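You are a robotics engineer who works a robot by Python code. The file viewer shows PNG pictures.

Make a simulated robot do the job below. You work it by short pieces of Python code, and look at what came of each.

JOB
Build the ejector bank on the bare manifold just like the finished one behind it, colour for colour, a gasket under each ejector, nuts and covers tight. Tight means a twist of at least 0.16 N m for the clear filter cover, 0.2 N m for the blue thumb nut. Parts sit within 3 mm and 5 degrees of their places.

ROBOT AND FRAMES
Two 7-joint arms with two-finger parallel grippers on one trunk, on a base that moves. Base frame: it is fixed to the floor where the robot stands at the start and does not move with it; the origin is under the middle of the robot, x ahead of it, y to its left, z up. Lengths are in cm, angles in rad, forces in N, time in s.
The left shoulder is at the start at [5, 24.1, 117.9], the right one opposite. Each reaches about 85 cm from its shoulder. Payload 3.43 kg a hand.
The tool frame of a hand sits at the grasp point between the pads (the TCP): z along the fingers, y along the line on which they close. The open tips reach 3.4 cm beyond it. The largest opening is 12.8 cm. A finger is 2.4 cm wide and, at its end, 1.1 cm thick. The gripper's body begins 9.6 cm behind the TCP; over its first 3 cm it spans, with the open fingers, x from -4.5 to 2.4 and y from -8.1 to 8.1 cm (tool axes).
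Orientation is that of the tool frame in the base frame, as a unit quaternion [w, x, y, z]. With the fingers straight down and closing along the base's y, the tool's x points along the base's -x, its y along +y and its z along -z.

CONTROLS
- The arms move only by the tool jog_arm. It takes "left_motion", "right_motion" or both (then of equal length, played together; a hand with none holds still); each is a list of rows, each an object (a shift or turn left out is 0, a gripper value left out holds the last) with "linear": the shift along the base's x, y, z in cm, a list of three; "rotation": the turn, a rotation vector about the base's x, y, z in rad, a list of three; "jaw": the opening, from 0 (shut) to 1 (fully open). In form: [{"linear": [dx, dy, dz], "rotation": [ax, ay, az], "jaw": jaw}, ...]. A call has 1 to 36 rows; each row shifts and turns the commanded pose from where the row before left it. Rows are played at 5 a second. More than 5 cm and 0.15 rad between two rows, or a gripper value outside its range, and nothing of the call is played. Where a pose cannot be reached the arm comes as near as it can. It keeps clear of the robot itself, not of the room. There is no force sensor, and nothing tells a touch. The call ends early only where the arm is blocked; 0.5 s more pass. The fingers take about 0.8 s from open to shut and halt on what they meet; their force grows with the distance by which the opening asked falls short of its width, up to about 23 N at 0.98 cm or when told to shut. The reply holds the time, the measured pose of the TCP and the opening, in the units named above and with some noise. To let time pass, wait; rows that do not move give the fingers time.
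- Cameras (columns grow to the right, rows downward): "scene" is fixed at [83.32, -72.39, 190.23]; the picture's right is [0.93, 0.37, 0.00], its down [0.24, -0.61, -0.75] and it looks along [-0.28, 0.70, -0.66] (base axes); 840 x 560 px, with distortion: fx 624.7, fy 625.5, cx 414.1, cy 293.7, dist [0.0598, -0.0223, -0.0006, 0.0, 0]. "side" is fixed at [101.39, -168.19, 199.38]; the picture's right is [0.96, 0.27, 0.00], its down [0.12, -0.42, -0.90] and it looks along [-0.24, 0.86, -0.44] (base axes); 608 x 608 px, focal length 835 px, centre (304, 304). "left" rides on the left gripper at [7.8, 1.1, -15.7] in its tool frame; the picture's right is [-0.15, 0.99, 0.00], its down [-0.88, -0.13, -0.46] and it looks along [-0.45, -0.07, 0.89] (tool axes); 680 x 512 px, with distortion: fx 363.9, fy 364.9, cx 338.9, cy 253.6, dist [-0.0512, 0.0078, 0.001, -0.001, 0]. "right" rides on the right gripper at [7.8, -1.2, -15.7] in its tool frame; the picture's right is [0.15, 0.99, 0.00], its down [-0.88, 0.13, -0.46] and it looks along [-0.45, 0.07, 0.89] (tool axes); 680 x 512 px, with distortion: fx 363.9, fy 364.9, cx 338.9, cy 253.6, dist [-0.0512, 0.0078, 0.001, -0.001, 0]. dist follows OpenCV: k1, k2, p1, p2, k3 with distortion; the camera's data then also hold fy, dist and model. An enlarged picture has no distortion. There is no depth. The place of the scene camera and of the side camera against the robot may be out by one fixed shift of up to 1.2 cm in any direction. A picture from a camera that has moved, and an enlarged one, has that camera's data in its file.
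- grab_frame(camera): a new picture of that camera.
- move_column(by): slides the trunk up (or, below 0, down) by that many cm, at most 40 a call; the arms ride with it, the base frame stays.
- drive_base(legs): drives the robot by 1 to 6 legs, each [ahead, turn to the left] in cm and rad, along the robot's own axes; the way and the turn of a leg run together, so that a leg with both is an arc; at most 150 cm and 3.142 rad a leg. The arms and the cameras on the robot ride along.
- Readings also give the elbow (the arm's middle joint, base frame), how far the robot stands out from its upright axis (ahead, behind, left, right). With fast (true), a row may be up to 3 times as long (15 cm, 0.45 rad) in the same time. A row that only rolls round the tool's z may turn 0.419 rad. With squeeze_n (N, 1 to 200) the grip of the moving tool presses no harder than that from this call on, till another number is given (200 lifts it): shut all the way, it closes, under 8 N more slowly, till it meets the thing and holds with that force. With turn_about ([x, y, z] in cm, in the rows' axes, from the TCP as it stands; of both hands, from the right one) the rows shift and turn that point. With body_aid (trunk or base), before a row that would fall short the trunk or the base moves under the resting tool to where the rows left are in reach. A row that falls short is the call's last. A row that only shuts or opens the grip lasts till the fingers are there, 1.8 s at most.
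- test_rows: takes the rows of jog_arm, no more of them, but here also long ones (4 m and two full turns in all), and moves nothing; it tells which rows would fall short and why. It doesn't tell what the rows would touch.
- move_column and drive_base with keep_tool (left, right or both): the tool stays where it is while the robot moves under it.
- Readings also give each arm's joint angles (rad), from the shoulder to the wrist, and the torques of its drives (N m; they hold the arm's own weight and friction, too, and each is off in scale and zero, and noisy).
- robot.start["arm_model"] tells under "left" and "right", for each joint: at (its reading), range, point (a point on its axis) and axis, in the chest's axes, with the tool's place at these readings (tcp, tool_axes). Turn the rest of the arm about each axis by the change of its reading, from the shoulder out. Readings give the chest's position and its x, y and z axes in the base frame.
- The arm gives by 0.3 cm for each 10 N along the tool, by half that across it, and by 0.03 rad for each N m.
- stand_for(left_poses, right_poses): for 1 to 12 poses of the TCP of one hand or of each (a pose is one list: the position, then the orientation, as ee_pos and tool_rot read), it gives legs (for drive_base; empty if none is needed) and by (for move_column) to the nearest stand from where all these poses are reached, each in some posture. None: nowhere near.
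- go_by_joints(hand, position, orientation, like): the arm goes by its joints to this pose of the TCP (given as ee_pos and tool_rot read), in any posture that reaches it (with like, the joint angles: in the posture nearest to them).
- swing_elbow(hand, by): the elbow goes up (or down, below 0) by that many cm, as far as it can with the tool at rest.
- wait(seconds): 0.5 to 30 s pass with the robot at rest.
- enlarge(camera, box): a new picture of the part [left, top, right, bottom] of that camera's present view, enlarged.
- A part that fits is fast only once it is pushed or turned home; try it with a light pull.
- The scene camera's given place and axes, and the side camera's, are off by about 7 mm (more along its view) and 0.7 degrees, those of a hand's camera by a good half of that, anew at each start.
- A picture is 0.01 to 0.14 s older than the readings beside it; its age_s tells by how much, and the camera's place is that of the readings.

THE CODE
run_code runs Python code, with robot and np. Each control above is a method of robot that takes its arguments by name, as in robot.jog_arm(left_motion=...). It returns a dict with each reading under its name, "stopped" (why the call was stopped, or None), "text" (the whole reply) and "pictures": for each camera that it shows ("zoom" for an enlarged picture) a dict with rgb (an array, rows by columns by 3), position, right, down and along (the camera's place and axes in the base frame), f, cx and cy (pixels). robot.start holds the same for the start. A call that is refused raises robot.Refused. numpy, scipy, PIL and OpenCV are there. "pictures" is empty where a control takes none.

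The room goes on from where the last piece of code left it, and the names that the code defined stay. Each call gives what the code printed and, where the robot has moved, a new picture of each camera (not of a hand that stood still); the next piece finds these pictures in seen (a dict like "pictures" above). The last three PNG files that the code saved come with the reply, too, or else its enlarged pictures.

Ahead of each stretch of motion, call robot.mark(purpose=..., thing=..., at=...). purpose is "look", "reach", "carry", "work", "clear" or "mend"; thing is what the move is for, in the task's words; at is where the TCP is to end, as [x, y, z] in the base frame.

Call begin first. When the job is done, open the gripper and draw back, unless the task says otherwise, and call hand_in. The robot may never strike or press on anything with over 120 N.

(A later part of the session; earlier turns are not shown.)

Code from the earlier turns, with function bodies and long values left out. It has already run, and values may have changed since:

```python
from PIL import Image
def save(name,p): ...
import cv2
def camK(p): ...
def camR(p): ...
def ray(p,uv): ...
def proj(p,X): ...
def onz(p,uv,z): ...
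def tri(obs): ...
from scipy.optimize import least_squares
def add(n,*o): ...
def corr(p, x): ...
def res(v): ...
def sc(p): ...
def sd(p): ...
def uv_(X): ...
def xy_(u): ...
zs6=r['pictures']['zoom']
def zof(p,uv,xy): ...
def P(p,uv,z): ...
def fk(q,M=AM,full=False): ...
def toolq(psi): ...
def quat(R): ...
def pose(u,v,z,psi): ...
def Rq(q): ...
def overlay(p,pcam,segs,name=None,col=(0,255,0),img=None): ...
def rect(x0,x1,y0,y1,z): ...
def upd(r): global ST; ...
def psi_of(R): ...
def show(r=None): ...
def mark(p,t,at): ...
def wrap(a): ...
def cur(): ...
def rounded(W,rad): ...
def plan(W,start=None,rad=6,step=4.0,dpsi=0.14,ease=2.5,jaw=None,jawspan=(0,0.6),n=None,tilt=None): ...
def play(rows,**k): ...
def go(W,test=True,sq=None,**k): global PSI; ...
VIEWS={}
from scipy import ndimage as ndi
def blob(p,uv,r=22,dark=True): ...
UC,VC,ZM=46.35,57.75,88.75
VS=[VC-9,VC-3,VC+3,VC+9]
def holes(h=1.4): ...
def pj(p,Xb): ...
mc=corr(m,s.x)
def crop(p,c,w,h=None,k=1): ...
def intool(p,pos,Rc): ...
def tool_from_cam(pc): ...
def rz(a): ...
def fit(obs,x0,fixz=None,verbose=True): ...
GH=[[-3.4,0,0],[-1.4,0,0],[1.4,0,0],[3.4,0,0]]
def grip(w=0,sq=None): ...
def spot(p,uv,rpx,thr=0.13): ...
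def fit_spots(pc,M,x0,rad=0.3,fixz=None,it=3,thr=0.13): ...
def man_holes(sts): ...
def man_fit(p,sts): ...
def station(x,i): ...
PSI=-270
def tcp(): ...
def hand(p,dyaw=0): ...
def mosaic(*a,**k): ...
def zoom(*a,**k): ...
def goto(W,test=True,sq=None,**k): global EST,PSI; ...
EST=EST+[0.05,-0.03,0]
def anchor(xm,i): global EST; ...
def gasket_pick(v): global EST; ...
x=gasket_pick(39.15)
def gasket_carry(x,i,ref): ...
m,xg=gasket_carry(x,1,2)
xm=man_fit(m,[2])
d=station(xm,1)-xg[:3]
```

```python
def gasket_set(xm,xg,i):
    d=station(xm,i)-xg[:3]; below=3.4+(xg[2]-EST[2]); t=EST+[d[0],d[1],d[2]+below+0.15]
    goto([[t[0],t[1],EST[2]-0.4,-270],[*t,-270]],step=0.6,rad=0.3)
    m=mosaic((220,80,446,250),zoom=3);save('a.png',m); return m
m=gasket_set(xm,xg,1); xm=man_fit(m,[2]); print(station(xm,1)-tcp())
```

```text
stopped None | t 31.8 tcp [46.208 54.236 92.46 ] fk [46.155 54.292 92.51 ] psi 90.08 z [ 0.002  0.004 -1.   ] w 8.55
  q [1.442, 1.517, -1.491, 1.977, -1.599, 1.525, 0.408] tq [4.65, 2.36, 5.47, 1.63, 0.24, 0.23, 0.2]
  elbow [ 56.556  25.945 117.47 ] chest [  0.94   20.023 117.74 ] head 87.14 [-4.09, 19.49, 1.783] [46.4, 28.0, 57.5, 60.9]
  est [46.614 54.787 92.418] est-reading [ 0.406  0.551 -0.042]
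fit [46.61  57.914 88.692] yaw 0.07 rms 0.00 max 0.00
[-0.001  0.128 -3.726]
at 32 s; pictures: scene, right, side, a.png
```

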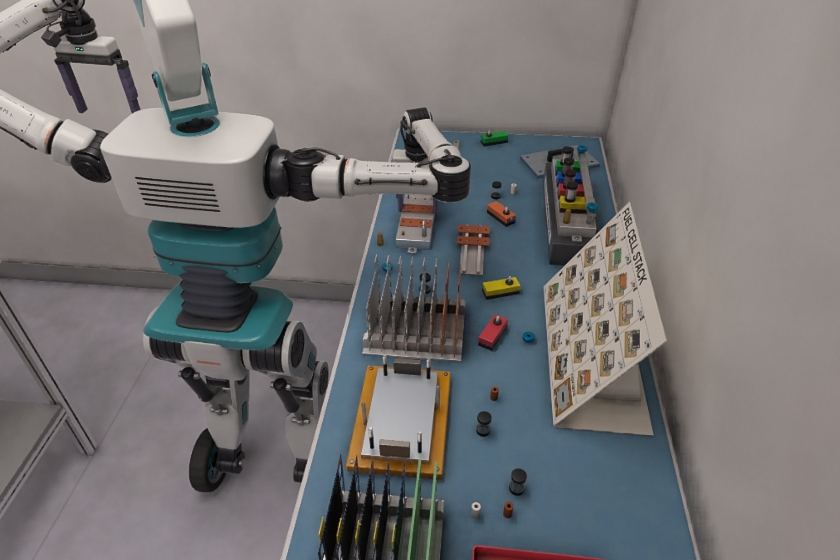

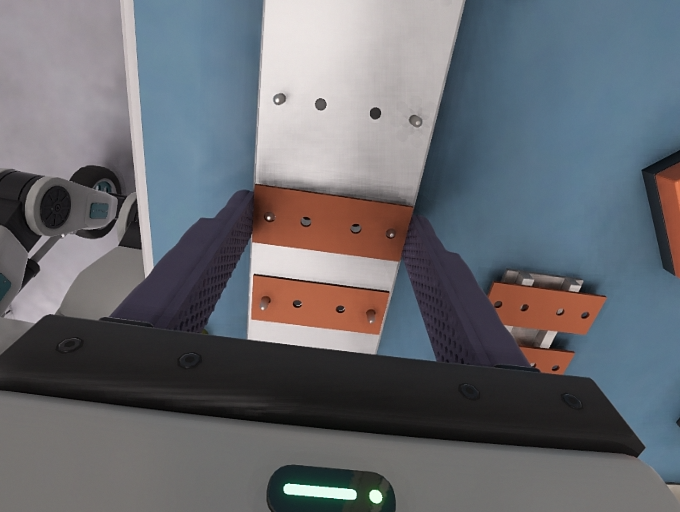

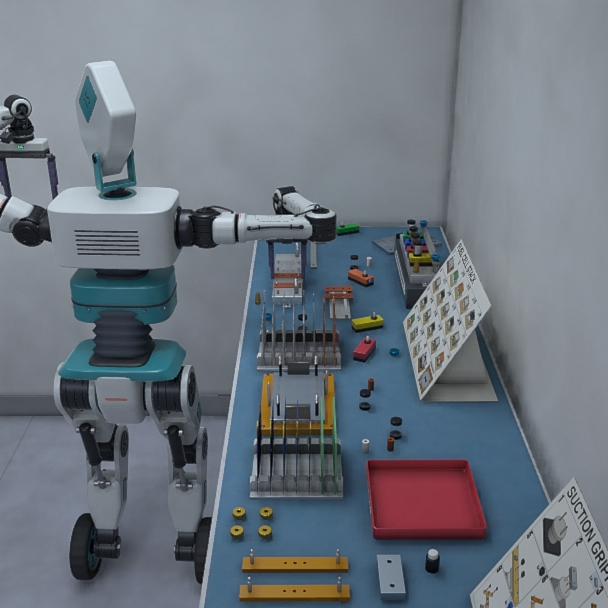

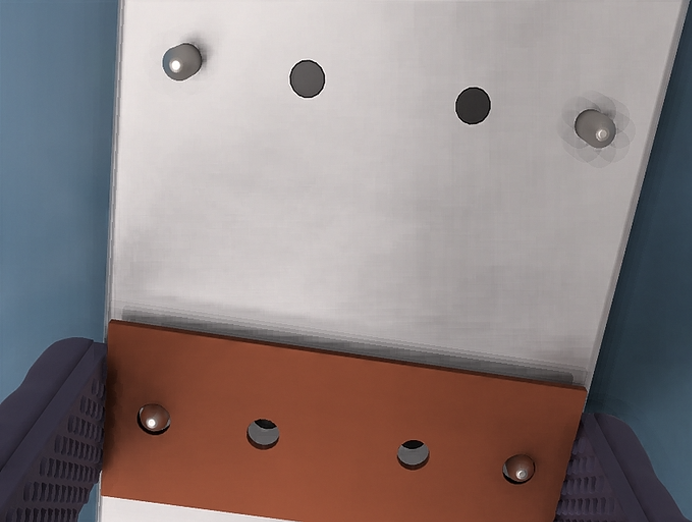

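```python
mark('clear','gasket',[46.4,54.8,96]); grip(9.7)
m=mosaic((220,80,446,250),zoom=3);save('b.png',m); xm=man_fit(m,[2]); anchor(xm,2)
def gasket_pick(v):
    mark('reach','gasket',[62.35,v,90.25]); p0=tcp()
    goto([[p0[0],p0[1],96.5,-270],[57,(p0[1]+v)/2+2,97.5,-270],[62.35,v,96,-270],[62.35,v,93.0,-270]],rad=4,step=3.5,jaw=9.8)
    g=zoom((332,212),4)
    x=fit_spots(hand(g),GH,[62.35,v,87.27,0],it=4); print('gasket rel',x[:3]-tcp()); return x
x=gasket_pick(44.4)
assert np.abs(x[:3]-[62.35,44.4,87.27]).max()<0.5
m,xg=gasket_carry(x,2,3)
xm=man_fit(m,[3]);d=station(xm,2)-xg[:3];print('to go',d,np.degrees(xm[3]-xg[3]))
```

```text
stopped None | t 32.5 tcp [46.222 54.211 92.48 ] fk [46.187 54.161 92.459] psi 89.92 z [ 0.002  0.004 -1.   ] w 9.65
  q [1.44, 1.52, -1.491, 1.979, -1.599, 1.524, 0.408] tq [5.12, 1.27, 6.31, 1.09, 0.07, -0.02, 0.15]
  elbow [ 56.659  26.021 117.3  ] chest [  0.935  20.004 117.74 ] head 87.13 [-4.09, 19.49, 1.783] [46.4, 28.0, 57.5, 60.9]
fit [46.595 58.035 88.728] yaw 0.06 rms 0.00 max 0.00
  anchored [46.373 54.501 92.44 ]
stopped None | t 34.9 tcp [62.357 44.141 93.1  ] fk [62.357 44.041 93.132] psi 90.08 z [-0.002 -0.001 -1.   ] w 9.77
  q [1.525, 1.869, -1.576, 1.74, -1.562, 1.524, -0.182] tq [1.46, 1.46, 6.67, 1.47, 0.04, -0.03, 0.2]
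  elbow [ 55.163  14.863 118.14 ] chest [  1.008  19.891 117.92 ] head 87.14 [-4.09, 19.49, 1.783] [37.2, 28.0, 57.5, 66.8]
  est [62.35 44.4  93.  ] est-reading [-0.007  0.259 -0.1  ]
fit [62.212 44.281 87.213] yaw 0.08 rms 0.03 max 0.07
gasket rel [-0.138 -0.119 -5.787]
stopped None | t 36.2 tcp [62.236 43.884 90.18 ] fk [62.29  43.983 90.273] psi 90.08 z [-0.002 -0.001 -1.   ] w 9.77
  q [1.52, 1.873, -1.658, 1.747, -1.578, 1.436, -0.178] tq [0.94, 1.42, 6.48, 1.52, 0.07, -0.09, 0.15]
  elbow [ 55.363  14.684 117.76 ] chest [  1.054  20.138 117.77 ] head 87.14 [-4.09, 19.49, 1.783] [37.0, 28.0, 57.5, 66.6]
  est [62.162 44.231 90.213] est-reading [-0.074  0.348  0.033]
stopped None | t 37.2 tcp [62.223 43.877 90.16 ] fk [62.291 43.996 90.273] psi 90.08 z [-0.002 -0.001 -1.   ] w 8.57
  q [1.52, 1.873, -1.658, 1.747, -1.578, 1.435, -0.178] tq [1.52, 1.14, 6.54, 1.28, 0.1, -0.04, 0.16]
  elbow [ 55.363  14.684 117.76 ] chest [  1.052  20.128 117.77 ] head 87.14 [-4.09, 19.49, 1.783] [36.9, 28.0, 57.5, 66.6]
stopped None | t 40.0 tcp [46.428 60.539 93.69 ] fk [46.271 60.568 93.713] psi 90.08 z [-0.002 -0.001 -1.   ] w 8.57
  q [1.524, 1.325, -1.539, 1.744, -1.581, 1.559, 0.365] tq [7.52, 0.52, 6.66, 1.23, 0.02, -0.07, 0.17]
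  elbow [ 55.309  31.921 117.39 ] chest [  0.957  20.123 118.07 ] head 87.14 [-4.09, 19.49, 1.783] [52.7, 28.0, 57.6, 59.6]
  est [46.45 60.75 93.8 ] est-reading [0.022 0.211 0.11 ]
fit [46.419 60.917 90.928] yaw 0.24 rms 0.11 max 0.20
in hand [-0.031  0.167 -2.872]
fit [46.3   57.719 88.915] yaw 0.09 rms 0.00 max 0.00
to go [-0.124 -0.198 -2.013] -0.14741511764811985
at 40 s; pictures: scene, right, side, b.png, a.png
```

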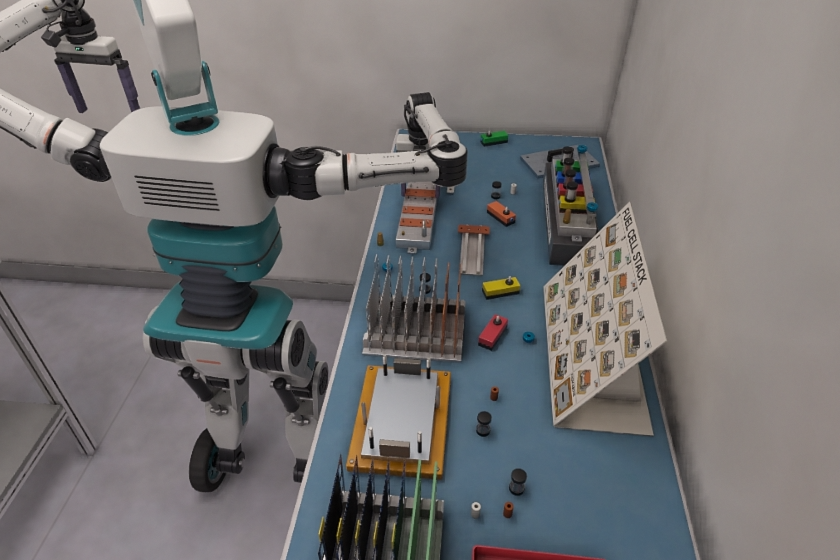

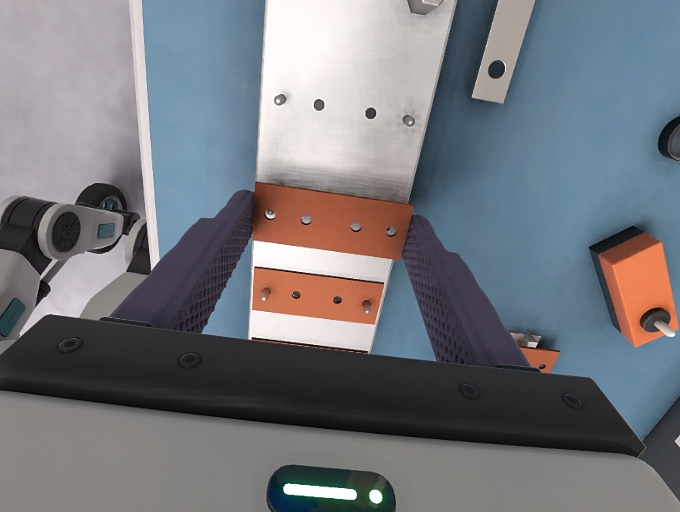

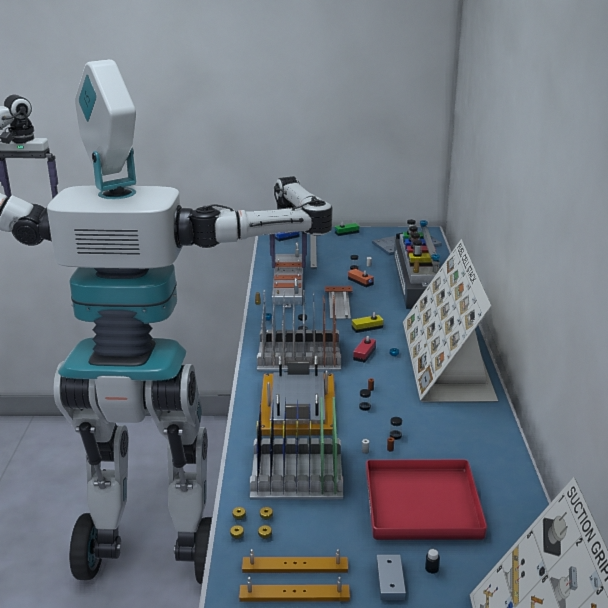

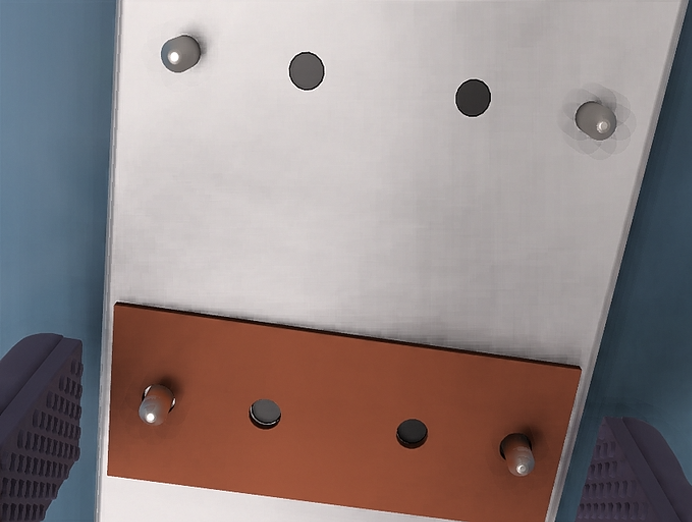

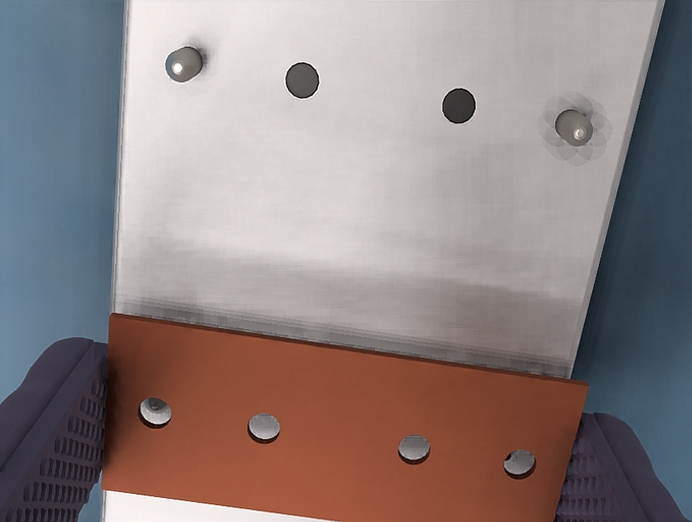

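```python
m=gasket_set(xm,xg,2); xm=man_fit(m,[3]); rel=station(xm,2)-tcp(); print(rel)
if rel[2]>-3.9 and abs(rel[0]+0.03)<0.15 and abs(rel[1]-0.167)<0.15:
    mark('clear','gasket',[46.4,60.8,96]); grip(9.7)
    m=mosaic((220,0,446,256),zoom=3);save('a.png',m); xm=man_fit(m,[3]); anchor(xm,3); m['est']=EST.copy(); VIEWS['g3']=m
```

```text
stopped None | t 41.1 tcp [46.316 60.279 92.54 ] fk [46.239 60.298 92.438] psi 90.08 z [-0.002 -0.001 -1.   ] w 8.57
  q [1.499, 1.33, -1.55, 1.752, -1.593, 1.527, 0.372] tq [7.69, 0.99, 6.48, 1.46, 0.03, -0.1, 0.12]
  elbow [ 55.343  31.819 117.53 ] chest [  0.964  20.11  118.07 ] head 87.14 [-4.09, 19.49, 1.783] [52.5, 28.0, 57.6, 59.6]
  est [46.326 60.552 92.465] est-reading [ 0.01   0.273 -0.075]
fit [46.3   57.724 88.793] yaw 0.11 rms 0.00 max 0.00
[-0.032  0.172 -3.672]
stopped None | t 42.1 tcp [46.239 60.455 92.51 ] fk [46.167 60.458 92.494] psi 89.60 z [-0.004 -0.001 -1.   ] w 9.67
  q [1.499, 1.326, -1.548, 1.749, -1.593, 1.527, 0.379] tq [7.9, 1.12, 6.44, 1.43, 0.08, -0.04, 0.17]
  elbow [ 55.323  31.669 117.08 ] chest [  0.964  20.11  118.07 ] head 87.14 [-4.09, 19.49, 1.783] [52.6, 28.0, 57.6, 59.6]
fit [46.317 57.613 88.788] yaw 0.13 rms 0.00 max 0.00
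  anchored [46.379 60.689 92.428]
at 42 s; pictures: scene, right, side, a.png
```

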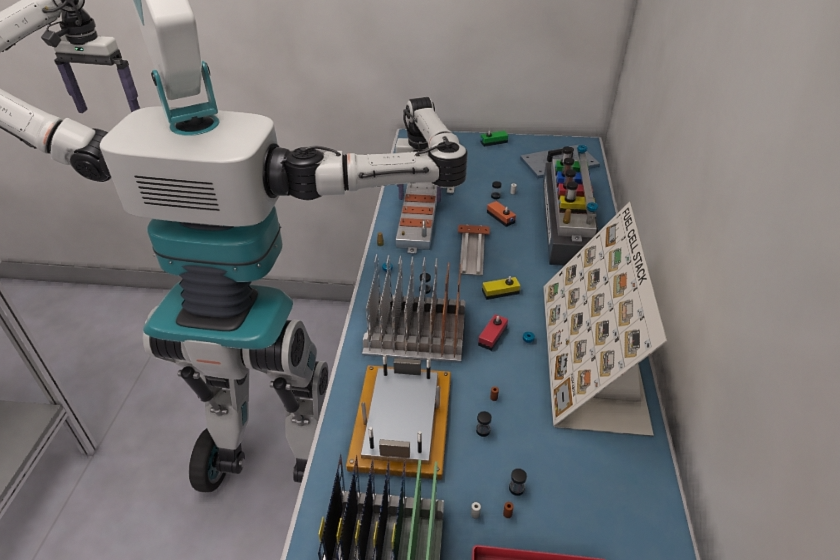

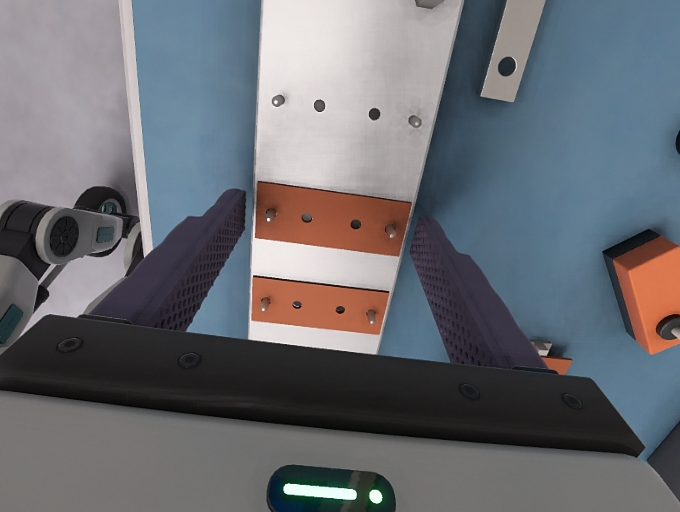

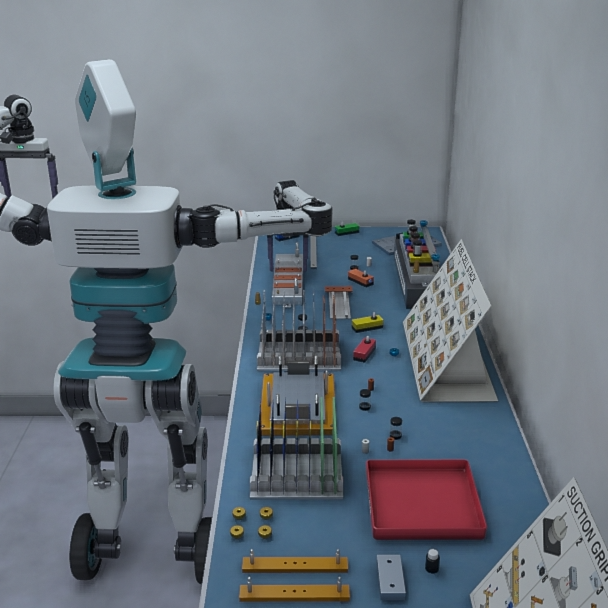

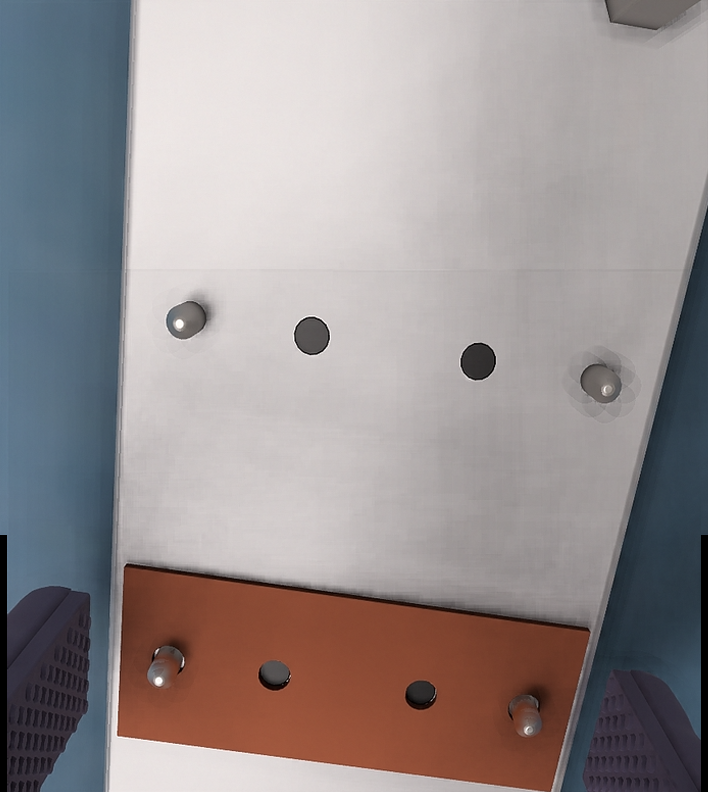

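```python
def seg(a,b,n=12,trim=0.08): 
    t=np.linspace(trim,1-trim,n)[:,None]; return np.array(a,float)*(1-t)+np.array(b,float)*t
def circ(c,r,a0=0,a1=360,n=24):
    a=np.radians(np.linspace(a0,a1,n,endpoint=(a1-a0<360))); return np.array(c,float)+np.c_[r*np.cos(a),r*np.sin(a),0*a]
def edge_pts(pc,curves,x,s,img):
    out=[]
    for C in curves:
        X=C@rz(x[3]).T+x[:3]; uv=pj(pc,X); tg=np.gradient(uv,axis=0); nn=np.c_[-tg[:,1],tg[:,0]]; nn/=np.linalg.norm(nn,axis=1)[:,None]+1e-9
        ts=np.arange(-s-2,s+2.01,0.25)
        for c,p_,n_ in zip(C,uv,nn):
            q=p_+ts[:,None]*n_
            if q.min()<2 or q[:,0].max()>img.shape[1]-3 or q[:,1].max()>img.shape[0]-3: continue
            pr=np.stack([ndi.map_coordinates(img[...,k],q[:,::-1].T,order=1) for k in range(3)],1)
            g_=np.linalg.norm(pr[8:]-pr[:-8],axis=1); tt=ts[4:-4]; g2=g_*(1-0.35*(tt/(s+1))**2); k=np.argmax(g2)
            if g_[k]<8: continue
            lo,hi=max(k-5,0),min(k+6,len(tt)); w=np.maximum(g_[lo:hi]-0.6*g_[k],0); t_=(w*tt[lo:hi]).sum()/w.sum()
            out.append((c,p_+t_*n_,n_))
    return out
def efit(views,x0,free=(0,1,2,3),S=(12,6,3),name=None,verbose=True):
    """views: list of (camera, curves)"""
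    x=np.array(x0,float); free=list(free); ims=[cv2.GaussianBlur(np.asarray(pc['rgb']).astype(np.float32),(0,0),0.7) for pc,_ in views]
    for s in S:
        E=[edge_pts(pc,cv_,x,s,im) for (pc,cv_),im in zip(views,ims)]; E=[tuple(map(np.array,zip(*e))) if e else None for e in E]
        def f(y):
            xx=x.copy();xx[free]=y
            return np.concatenate([((pj(pc,e[0]@rz(xx[3]).T+xx[:3])-e[1])*e[2]).sum(1) for (pc,_),e in zip(views,E) if e is not None])
        r=least_squares(f,x[free],loss='cauchy',f_scale=max(0.5,s/6)); x[free]=r.x
    if verbose: print('efit',x[:3],'yaw %.2f'%np.degrees(x[3]),'n',len(r.fun),'med %.2f'%np.median(np.abs(r.fun)),'in %.2f'%np.mean(np.abs(r.fun)<1.2))
    if name:
        pc,cv_=views[0]; im=np.asarray(pc['rgb']).astype(np.uint8).copy()
        for C in cv_:
            for a in pj(pc,C@rz(x[3]).T+x[:3]): cv2.circle(im,(int(a[0]*16),int(a[1]*16)),20,(0,255,0),-1,cv2.LINE_AA,4)
        Image.fromarray(im).save(name)
    return x
GE=[seg([-4.29,-1.69,0],[4.29,-1.69,0],20),seg([-4.29,-1.69,0],[-4.29,1.69,0]),seg([4.29,-1.69,0],[4.29,1.69,0]),seg([-4.29,1.69,-0.3],[4.29,1.69,-0.3],20)]
pc=hand(VIEWS['g3']); G3=efit([(pc,GE)],[UC,VS[2],89.05,0]); G3b=fit([(pc,GH[1:3],[(275,675),(421.5,694.5)])],G3)
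x=gasket_pick(49.55)
assert np.abs(x[:3]-[62.35,49.55,87.27]).max()<0.5
m,xg=gasket_carry(x,3,3)
m=mosaic((220,40,446,340),zoom=3); pc=hand(m); x3=efit([(pc,GE)],G3,name='a.png')
d=np.array([UC,VS[3],ZM])+(x3-G3)[:3]-xg[:3];print('to go',d,np.degrees(x3[3]-G3[3]-xg[3]))
```

```text
efit [46.364 60.757 88.992] yaw 0.04 n 62 med 0.27 in 1.00
fit [46.384 60.763 88.973] yaw 0.20 rms 0.00 max 0.00
stopped None | t 44.5 tcp [62.192 49.18  92.91 ] fk [62.294 49.169 92.847] psi 90.08 z [ 0.002  0.001 -1.   ] w 9.79
  q [1.459, 1.719, -1.51, 1.63, -1.559, 1.517, -0.14] tq [3.11, 2.29, 6.61, 1.46, 0.04, -0.05, 0.22]
  elbow [ 56.238  19.659 118.1  ] chest [  1.006  20.037 117.53 ] head 87.14 [-4.09, 19.49, 1.783] [42.1, 28.0, 57.4, 66.4]
  est [62.35 49.55 93.  ] est-reading [0.158 0.37  0.09 ]
fit [62.359 49.663 87.399] yaw 0.07 rms 0.04 max 0.08
gasket rel [ 0.009  0.113 -5.601]
stopped None | t 45.9 tcp [62.181 49.101 90.32 ] fk [62.22  49.205 90.233] psi 90.08 z [ 0.002  0.001 -1.   ] w 9.79
  q [1.415, 1.71, -1.553, 1.625, -1.559, 1.431, -0.14] tq [3.05, 2.94, 6.41, 1.43, 0.11, -0.1, 0.16]
  elbow [ 56.21   20.091 118.09 ] chest [  1.003  20.027 117.52 ] head 87.14 [-4.09, 19.49, 1.783] [42.1, 28.0, 57.5, 66.3]
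  est [62.309 49.613 90.399] est-reading [0.128 0.513 0.079]
stopped None | t 46.8 tcp [62.176 49.081 90.3  ] fk [62.176 49.218 90.23 ] psi 89.92 z [ 0.     0.003 -1.   ] w 8.54
  q [1.415, 1.71, -1.553, 1.625, -1.557, 1.431, -0.133] tq [3.36, 2.51, 6.77, 1.0, 0.1, -0.05, 0.12]
  elbow [ 56.21   20.091 118.09 ] chest [  1.006  20.037 117.52 ] head 87.14 [-4.09, 19.49, 1.783] [42.1, 28.0, 57.4, 66.3]
stopped None | t 49.7 tcp [46.249 66.483 93.8  ] fk [46.243 66.55  93.805] psi 89.92 z [ 0.001  0.006 -1.   ] w 8.54
  q [1.541, 1.138, -1.546, 1.496, -1.585, 1.566, 0.311] tq [9.72, 0.48, 6.71, 1.37, 0.06, -0.05, 0.18]
  elbow [ 53.348  37.179 117.46 ] chest [  1.063  20.094 117.92 ] head 87.14 [-4.09, 19.49, 1.783] [58.6, 28.0, 57.5, 57.2]
  est [46.45 66.75 93.8 ] est-reading [0.201 0.267 0.   ]
fit [46.434 66.851 90.788] yaw 0.11 rms 0.11 max 0.18
in hand [-0.016  0.101 -3.012]
efit [46.446 60.679 89.071] yaw -0.01 n 64 med 0.22 in 0.98
to go [-0.002 -0.178 -1.959] -0.16786466888550544
at 50 s; pictures: scene, right, side, a.png
```

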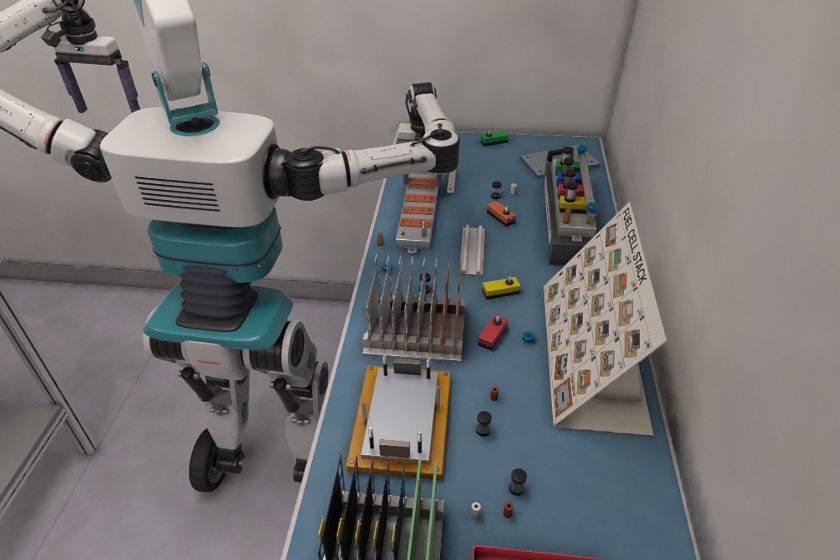

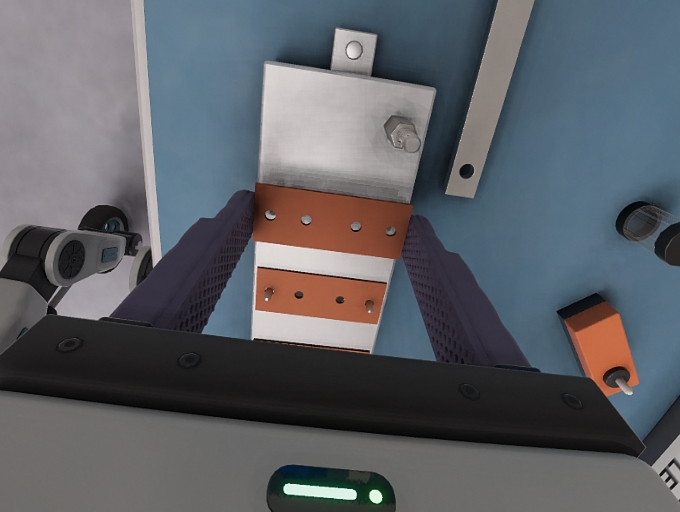

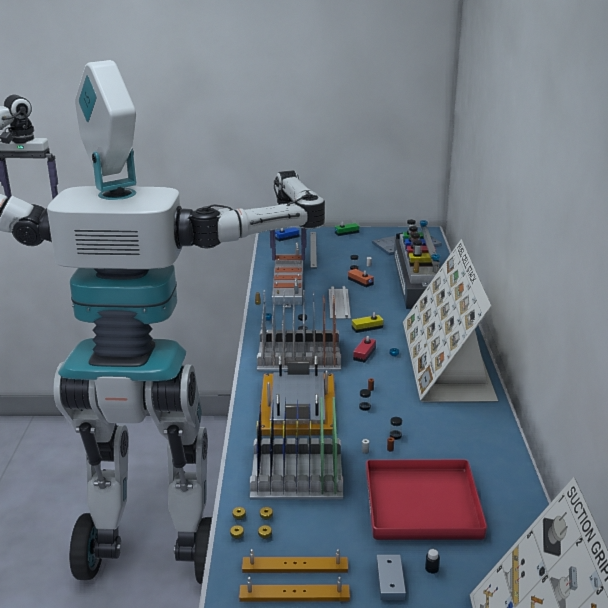

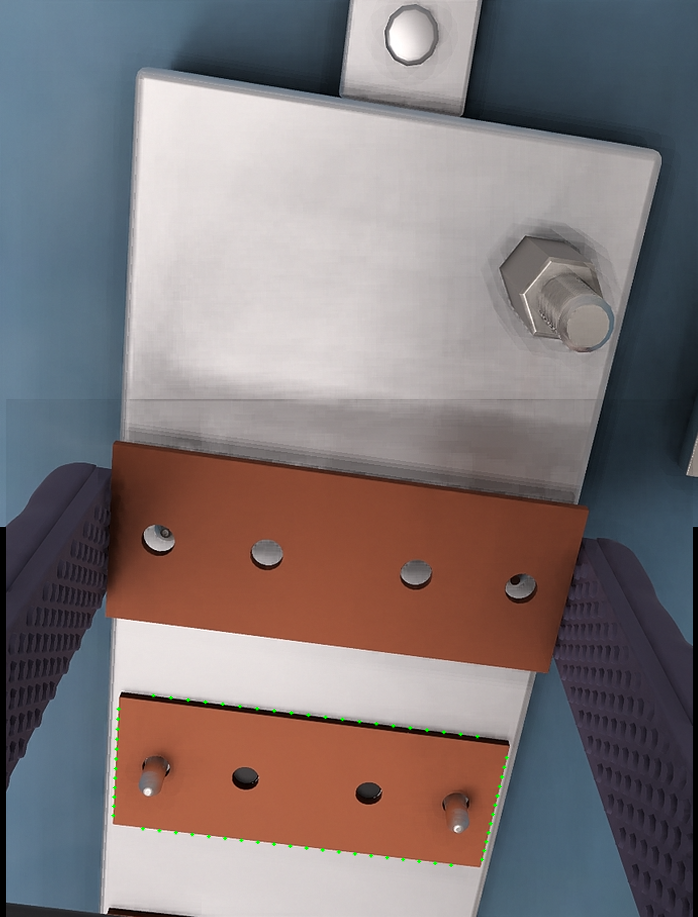

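```python
sh=(x3-G3)[:3]; m['est']=m['est']-sh; VIEWS['g4']=m; pc=hand(m)
X,e=tri([(pc,(587,326)),(mc,(1807,496))]);print('far stud top',uv_(X),e, 'dia',np.linalg.norm(P(pc,(560,321),uv_(X)[2])-P(pc,(613,329),uv_(X)[2])))
xm=np.r_[np.array([UC,VC,ZM])+sh,0]
m=gasket_set(xm,xg,3)
m=mosaic((220,170,446,340),zoom=3); x3=efit([(hand(m),GE)],G3); rel=np.array([UC,VS[3],ZM])+(x3-G3)[:3]-tcp(); print(rel)
if rel[2]>-3.9 and abs(rel[0]+0.016)<0.15 and abs(rel[1]-0.1)<0.15:
    mark('clear','gasket',[46.4,66.8,96]); grip(9.7)
    m=mosaic((220,170,446,340),zoom=3); x3=efit([(hand(m),GE)],G3); EST=EST-(x3-G3)[:3]; m['est']=EST.copy(); print(EST)
    G4=efit([(hand(m),GE)],[UC,VS[3],89,0],name='a.png')
```

```text
far stud top [49.166 72.272 93.79 ] [0.005426878014285495, 0.005426878014290125] dia 0.7605407856254659
stopped None | t 51.0 tcp [46.181 66.232 92.51 ] fk [46.365 66.338 92.596] psi 89.76 z [-0.001  0.004 -1.   ] w 8.54
  q [1.517, 1.148, -1.552, 1.504, -1.592, 1.534, 0.309] tq [9.01, 2.43, 5.56, 0.88, -0.3, 0.51, 0.15]
  elbow [ 53.427  36.67  116.95 ] chest [  1.034  20.102 117.92 ] head 87.14 [-4.1, 19.49, 1.783] [58.4, 28.0, 57.6, 57.3]
  est [46.448 66.572 92.379] est-reading [ 0.266  0.339 -0.131]
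efit [46.38  60.734 88.873] yaw 0.07 n 64 med 0.19 in 0.69
[-0.082  0.155 -3.748]
stopped None | t 51.8 tcp [46.26  66.024 92.44 ] fk [46.415 66.222 92.458] psi 89.92 z [-0.    -0.003 -1.   ] w 9.65
  q [1.515, 1.145, -1.553, 1.499, -1.59, 1.539, 0.309] tq [10.42, 0.68, 6.58, 1.22, 0.09, 0.0, 0.19]
  elbow [ 53.427  36.67  116.95 ] chest [  1.063  20.094 117.92 ] head 87.13 [-4.09, 19.49, 1.783] [58.4, 28.0, 57.5, 57.2]
efit [46.334 60.848 89.01 ] yaw 0.04 n 64 med 0.18 in 0.70
[46.478 66.481 92.361]
efit [46.388 66.729 88.982] yaw 0.19 n 64 med 0.24 in 1.00
at 52 s; pictures: scene, right, side, a.png
```

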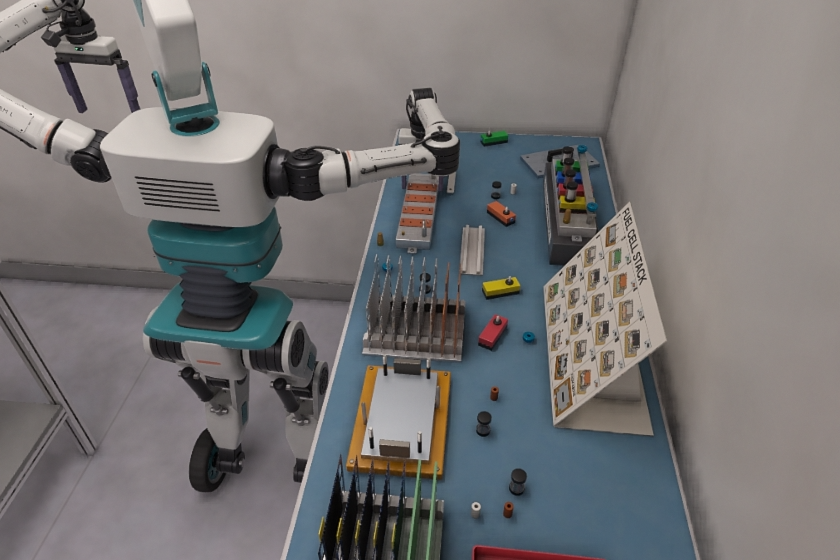

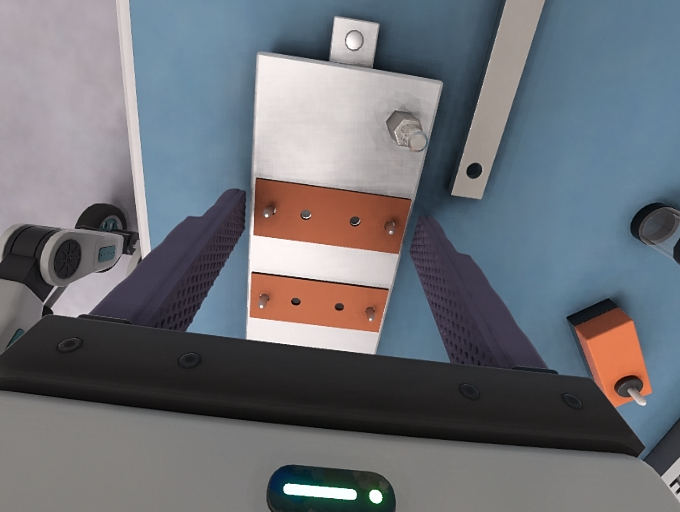

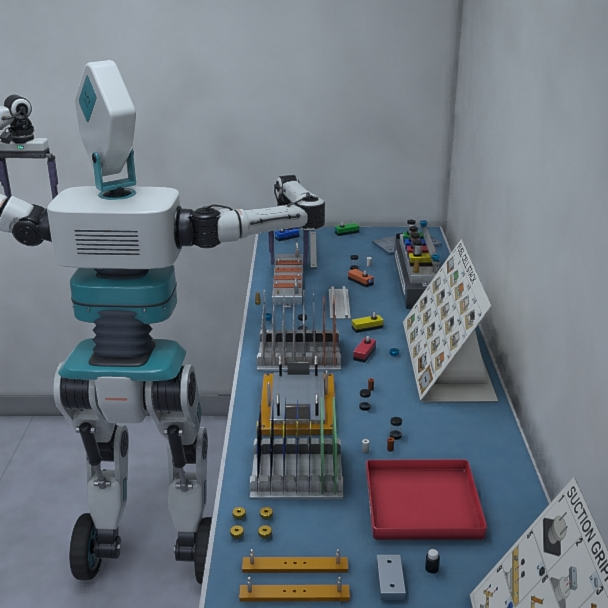

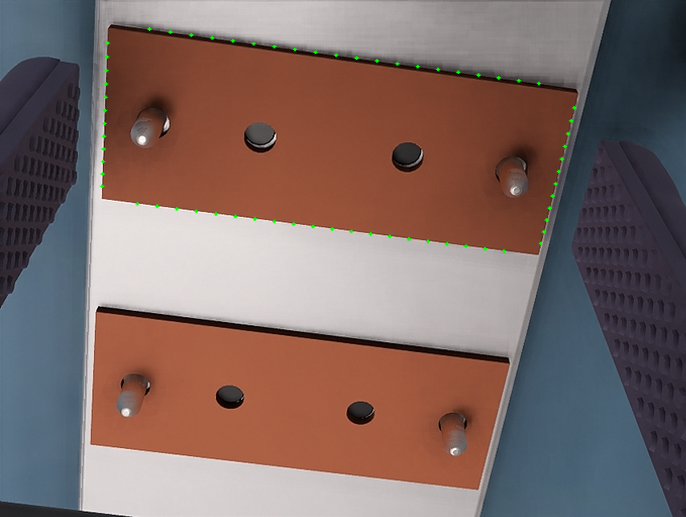

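```python
mark('reach','yellow ejector',[70.05,25.73,90.15]); p0=tcp()
goto([[p0[0],p0[1],98,-270],[58,47,100,-305],[70.05,25.73,99,-340.3],[70.05,25.73,94.5,-340.3]],rad=5,jaw=6.5,jawspan=(0.25,0.8))
g=mosaic((240,90,440,340),zoom=3); save('a.png',g)
```

```text
stopped None | t 55.5 tcp [69.957 25.27  94.27 ] fk [70.016 25.323 94.337] psi 19.72 z [-0.     0.004 -1.   ] w 6.45
  q [1.552, 2.286, -1.559, 1.63, -1.557, 1.567, 0.522] tq [-4.24, 0.41, 6.67, 1.52, -0.02, -0.05, 0.21]
  elbow [ 49.107   3.513 118.13 ] chest [  0.983  19.991 117.63 ] head 87.14 [-4.09, 19.49, 1.783] [28.0, 28.0, 57.4, 77.8]
  est [70.05 25.73 94.5 ] est-reading [0.093 0.46  0.23 ]
at 55 s; pictures: scene, right, side, a.png
```

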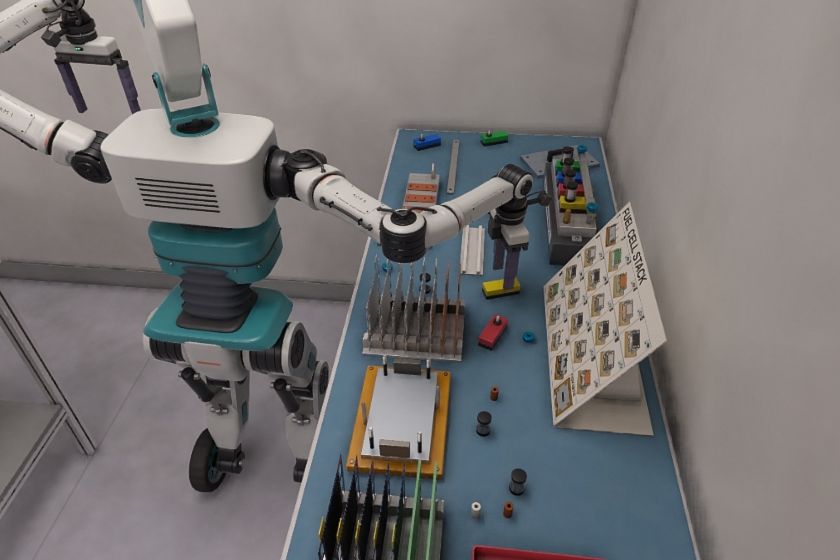

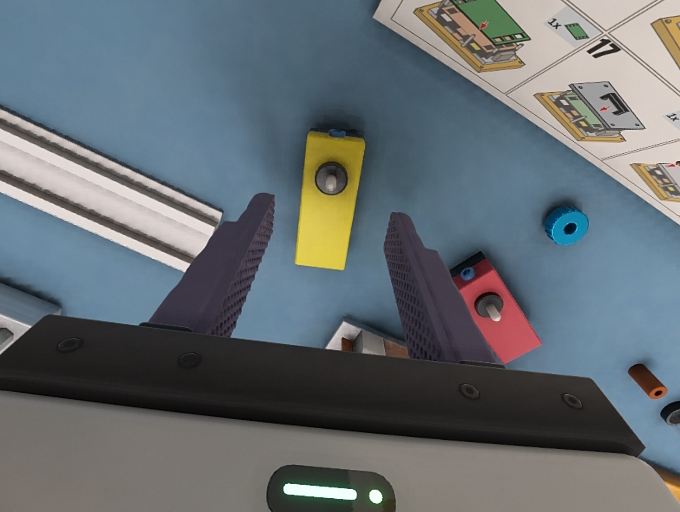

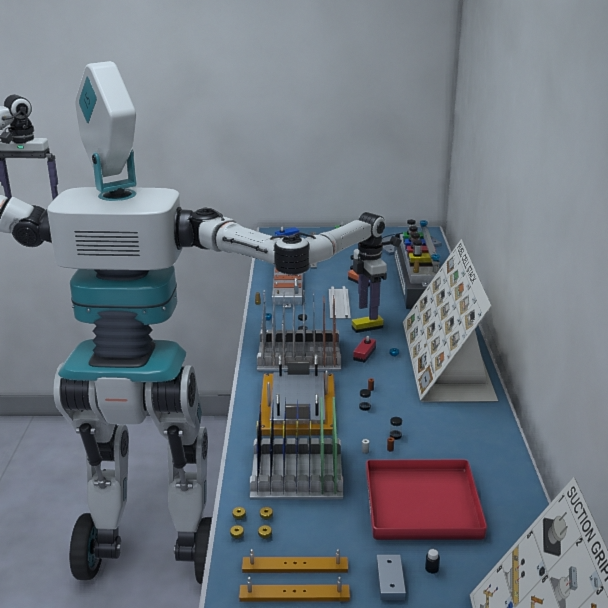

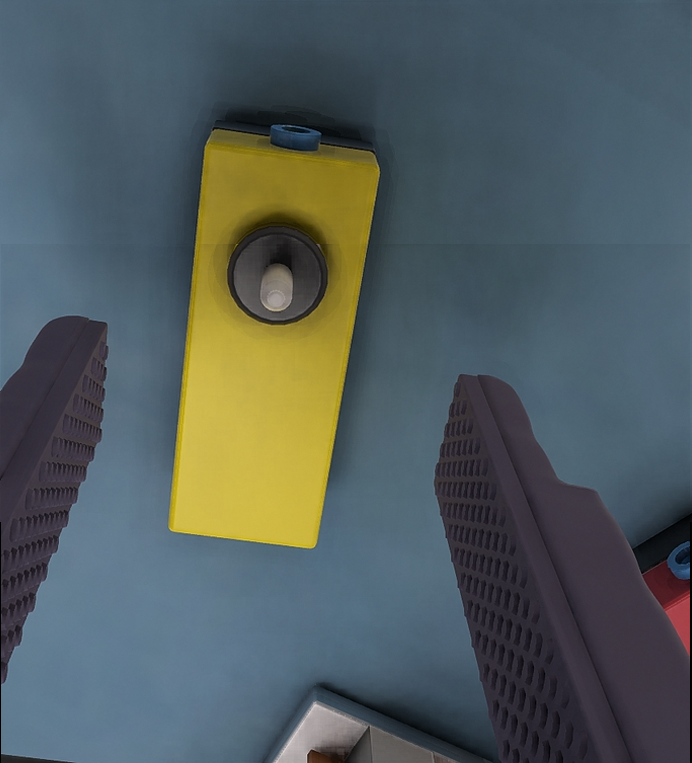

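```python
gc=hand(g); VIEWS['y1']=g
def loc(X,c,a): return rz(-np.radians(a))@(np.array(X)-c)
for z in (88.3,88.45):
    c=[P(gc,a,z) for a in [(168,531),(317,550),(380,166),(204,143)]]; ce=np.mean(c,0); print(ce,[loc(a,ce,19.7)[:2] for a in c])
ce=np.array([ce[0],ce[1],0])
print('bottom near edge',[loc(P(gc,a,85.75),ce,19.7) for a in [(216,120),(373,141)]])
print('boss',loc(P(gc,(277.5,276.5),88.85),ce,19.7),np.linalg.norm(P(gc,(228,271),88.85)-P(gc,(327,283),88.85)),'stem',loc(P(gc,(275.5,299),90.37),ce,19.7))
X,e=tri([(gc,(275.5,299)),(sc(zs6),(419,68))]);print(uv_(X),e)
X,e=tri([(gc,(277.5,276.5)),(sc(zs6),(417,97))]);print(uv_(X),e)
pr=dict(seen['right']);pr['est']=EST.copy();pr=hand(pr)
print('nutB',P(pr,(570,228),87.0),'brown1',P(pr,(659,392),88.3),'red stem',P(pr,(497,316),90.37))
```

```text
[69.727 25.922 88.3  ] [array([-4.367,  1.669]), array([-4.344, -1.799]), array([ 4.399, -1.661]), array([4.312, 1.792])]
[69.778 25.944 88.45 ] [array([-4.337,  1.657]), array([-4.315, -1.787]), array([ 4.369, -1.65 ]), array([4.283, 1.779])]
bottom near edge [array([ 4.324,  1.749, 85.75 ]), array([ 4.404, -1.657, 85.75 ])]
boss [ 2.017  0.02  88.85 ] 1.9914997119369793 stem [ 2.017  0.023 90.37 ]
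[71.761 26.617 90.342] [0.1002734034802966, 0.10027340348030118]
[71.794 26.603 88.796] [0.13769491035375775, 0.13769491035374073]
nutB [76.22   9.988 87.   ] brown1 [68.657 -7.903 88.3  ] red stem [69.103 12.467 90.37 ]
at 55 s; pictures: none, as the robot has not moved
```

```python
EH=2.6
def ej_curves(x0=-4.3,x1=4.2,far=True):
    c=[seg([x0,1.7,EH-.08],[x1,1.7,EH-.08],16),seg([x0,-1.7,EH-.08],[x1,-1.7,EH-.08],16),seg([4.3,-1.7,0],[4.3,-0.7,0],6),seg([4.3,0.7,0],[4.3,1.7,0],6),circ([2,0,EH+.4],1.0,100,260,14)]
    if far: c.append(seg([-4.28,-1.7,EH-.03],[-4.28,1.7,EH-.03],12))
    return c
x=efit([(gc,ej_curves())],[69.77,25.95,85.75,np.radians(19.7)],S=(6,3),name='a.png')
ps=np.degrees(x[3])-360
goto([[x[0],x[1],93,ps],[x[0],x[1],x[2]+4.4,ps]],step=1.6,rad=1,jaw=5.0)
r=grip(0,sq=200)
g=mosaic((240,120,440,290),zoom=3); gc=hand(g); x=efit([(gc,ej_curves(far=False,x0=1.5))],x,S=(8,4,3),name='b.png'); print(loc(x[:3],tcp(),PSI))
```

```text
efit [69.864 25.988 86.092] yaw 20.29 n 70 med 0.15 in 0.97
stopped None | t 57.4 tcp [69.66  25.661 90.59 ] fk [69.733 25.662 90.607] psi 20.08 z [-0.002 -0.    -1.   ] w 4.94
  q [1.59, 2.281, -1.682, 1.639, -1.588, 1.475, 0.529] tq [-4.68, 0.56, 6.8, 1.55, 0.13, 0.02, 0.15]
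  elbow [ 49.232   4.163 117.07 ] chest [  1.049  20.004 117.69 ] head 87.14 [-4.09, 19.49, 1.783] [28.0, 28.0, 57.5, 77.4]
  est [69.864 25.988 90.492] est-reading [ 0.204  0.326 -0.098]
stopped None | t 58.2 tcp [69.661 25.63  90.6  ] fk [69.733 25.662 90.607] psi 20.08 z [-0.002 -0.    -1.   ] w 3.33
  q [1.59, 2.281, -1.682, 1.639, -1.588, 1.475, 0.529] tq [-4.29, 0.33, 6.65, 1.35, 0.09, -0.03, 0.17]
  elbow [ 49.077   4.05  117.08 ] chest [  1.049  20.004 117.69 ] head 87.14 [-4.09, 19.49, 1.783] [28.0, 28.0, 57.5, 77.4]
efit [69.796 25.982 85.839] yaw 20.22 n 56 med 0.05 in 0.80
[-0.065  0.018 -4.653]
at 58 s; pictures: scene, right, side, a.png, b.png
```

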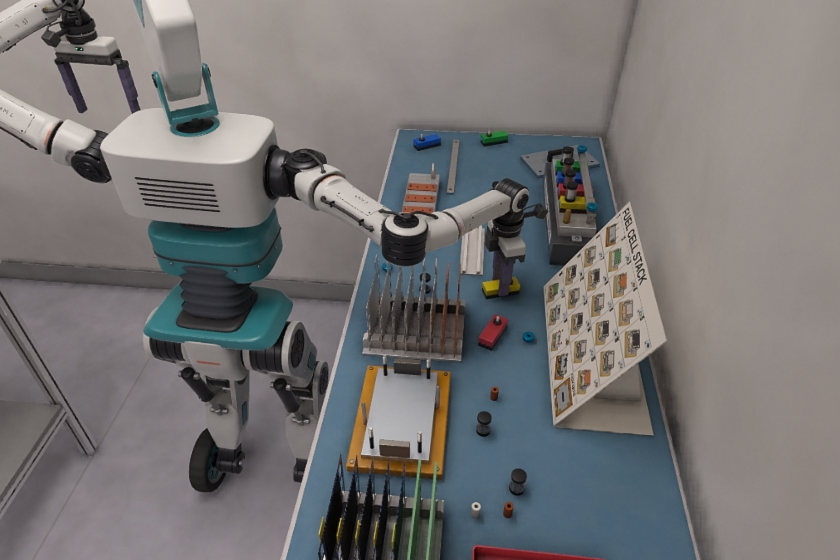

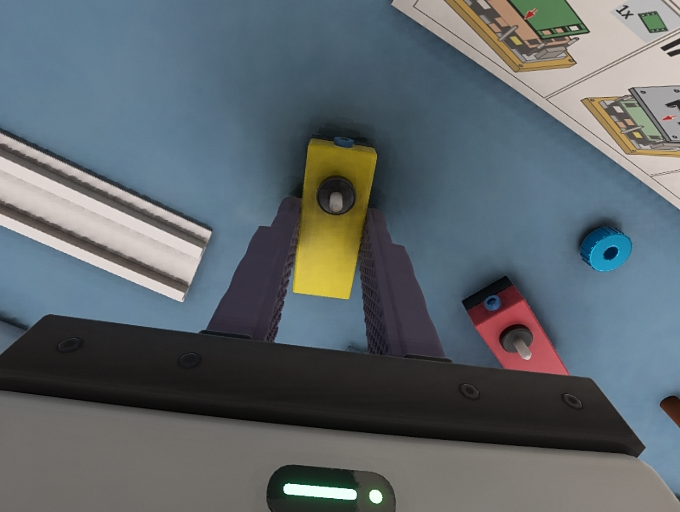

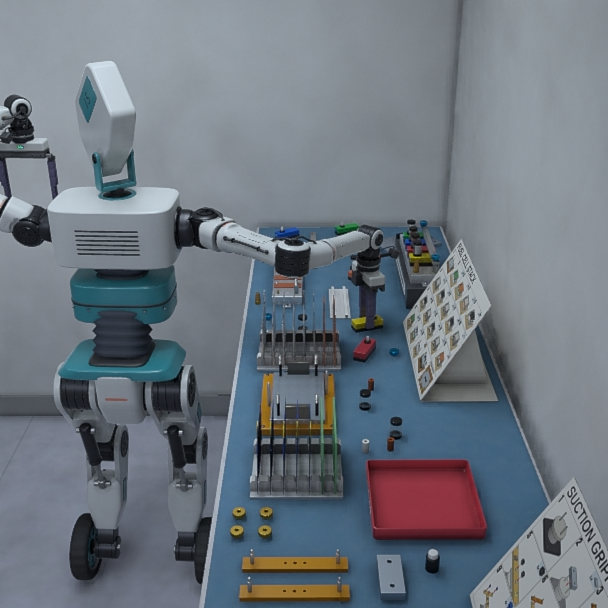

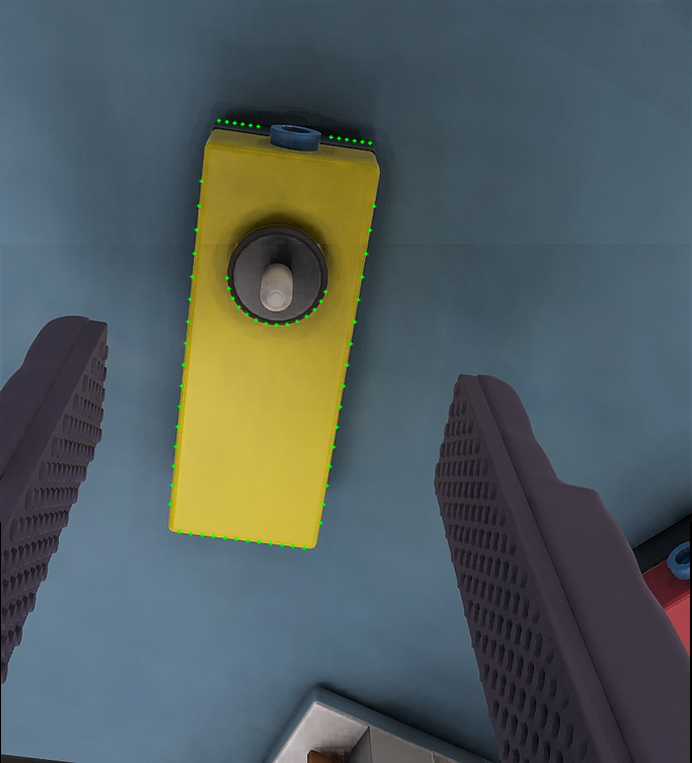

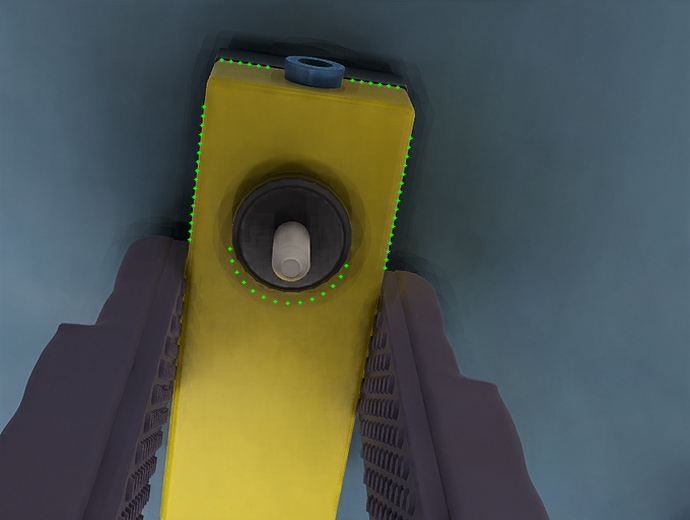

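```python
def ej_curves(held=False):
    c=[seg([4.3,-1.7,1.0],[4.3,-0.7,1.0],6),seg([4.3,0.7,1.0],[4.3,1.7,1.0],6),circ([2,0,EH+.37],1.0,100,260,14),seg([-4.28,-1.7,EH-.03],[-4.28,1.7,EH-.03],12)]
    for s in(-1,1):
        if held: c+=[seg([1.6,s*1.7,EH-.08],[4.2,s*1.7,EH-.08],10),seg([-4.2,s*1.7,EH-.08],[-2.5,s*1.7,EH-.08],5)]
        else: c.append(seg([-4.2,s*1.7,EH-.08],[4.2,s*1.7,EH-.08],16))
    return c
x1=efit([(hand(VIEWS['y1']),ej_curves())],[69.86,25.99,86.09,np.radians(20.3)],S=(4,3))
g=mosaic((240,125,440,330),zoom=3); gc=hand(g)
x=efit([(gc,ej_curves(True))],[69.9,26.05,85.95,np.radians(20.2)],S=(10,5,3),name='b.png'); print(loc(x[:3],tcp(),PSI))
```

```text
efit [69.844 25.98  86.059] yaw 20.28 n 70 med 0.11 in 1.00
efit [69.961 26.04  85.799] yaw 20.22 n 68 med 0.18 in 1.00
[ 0.109  0.016 -4.693]
at 58 s; pictures: b.png
```

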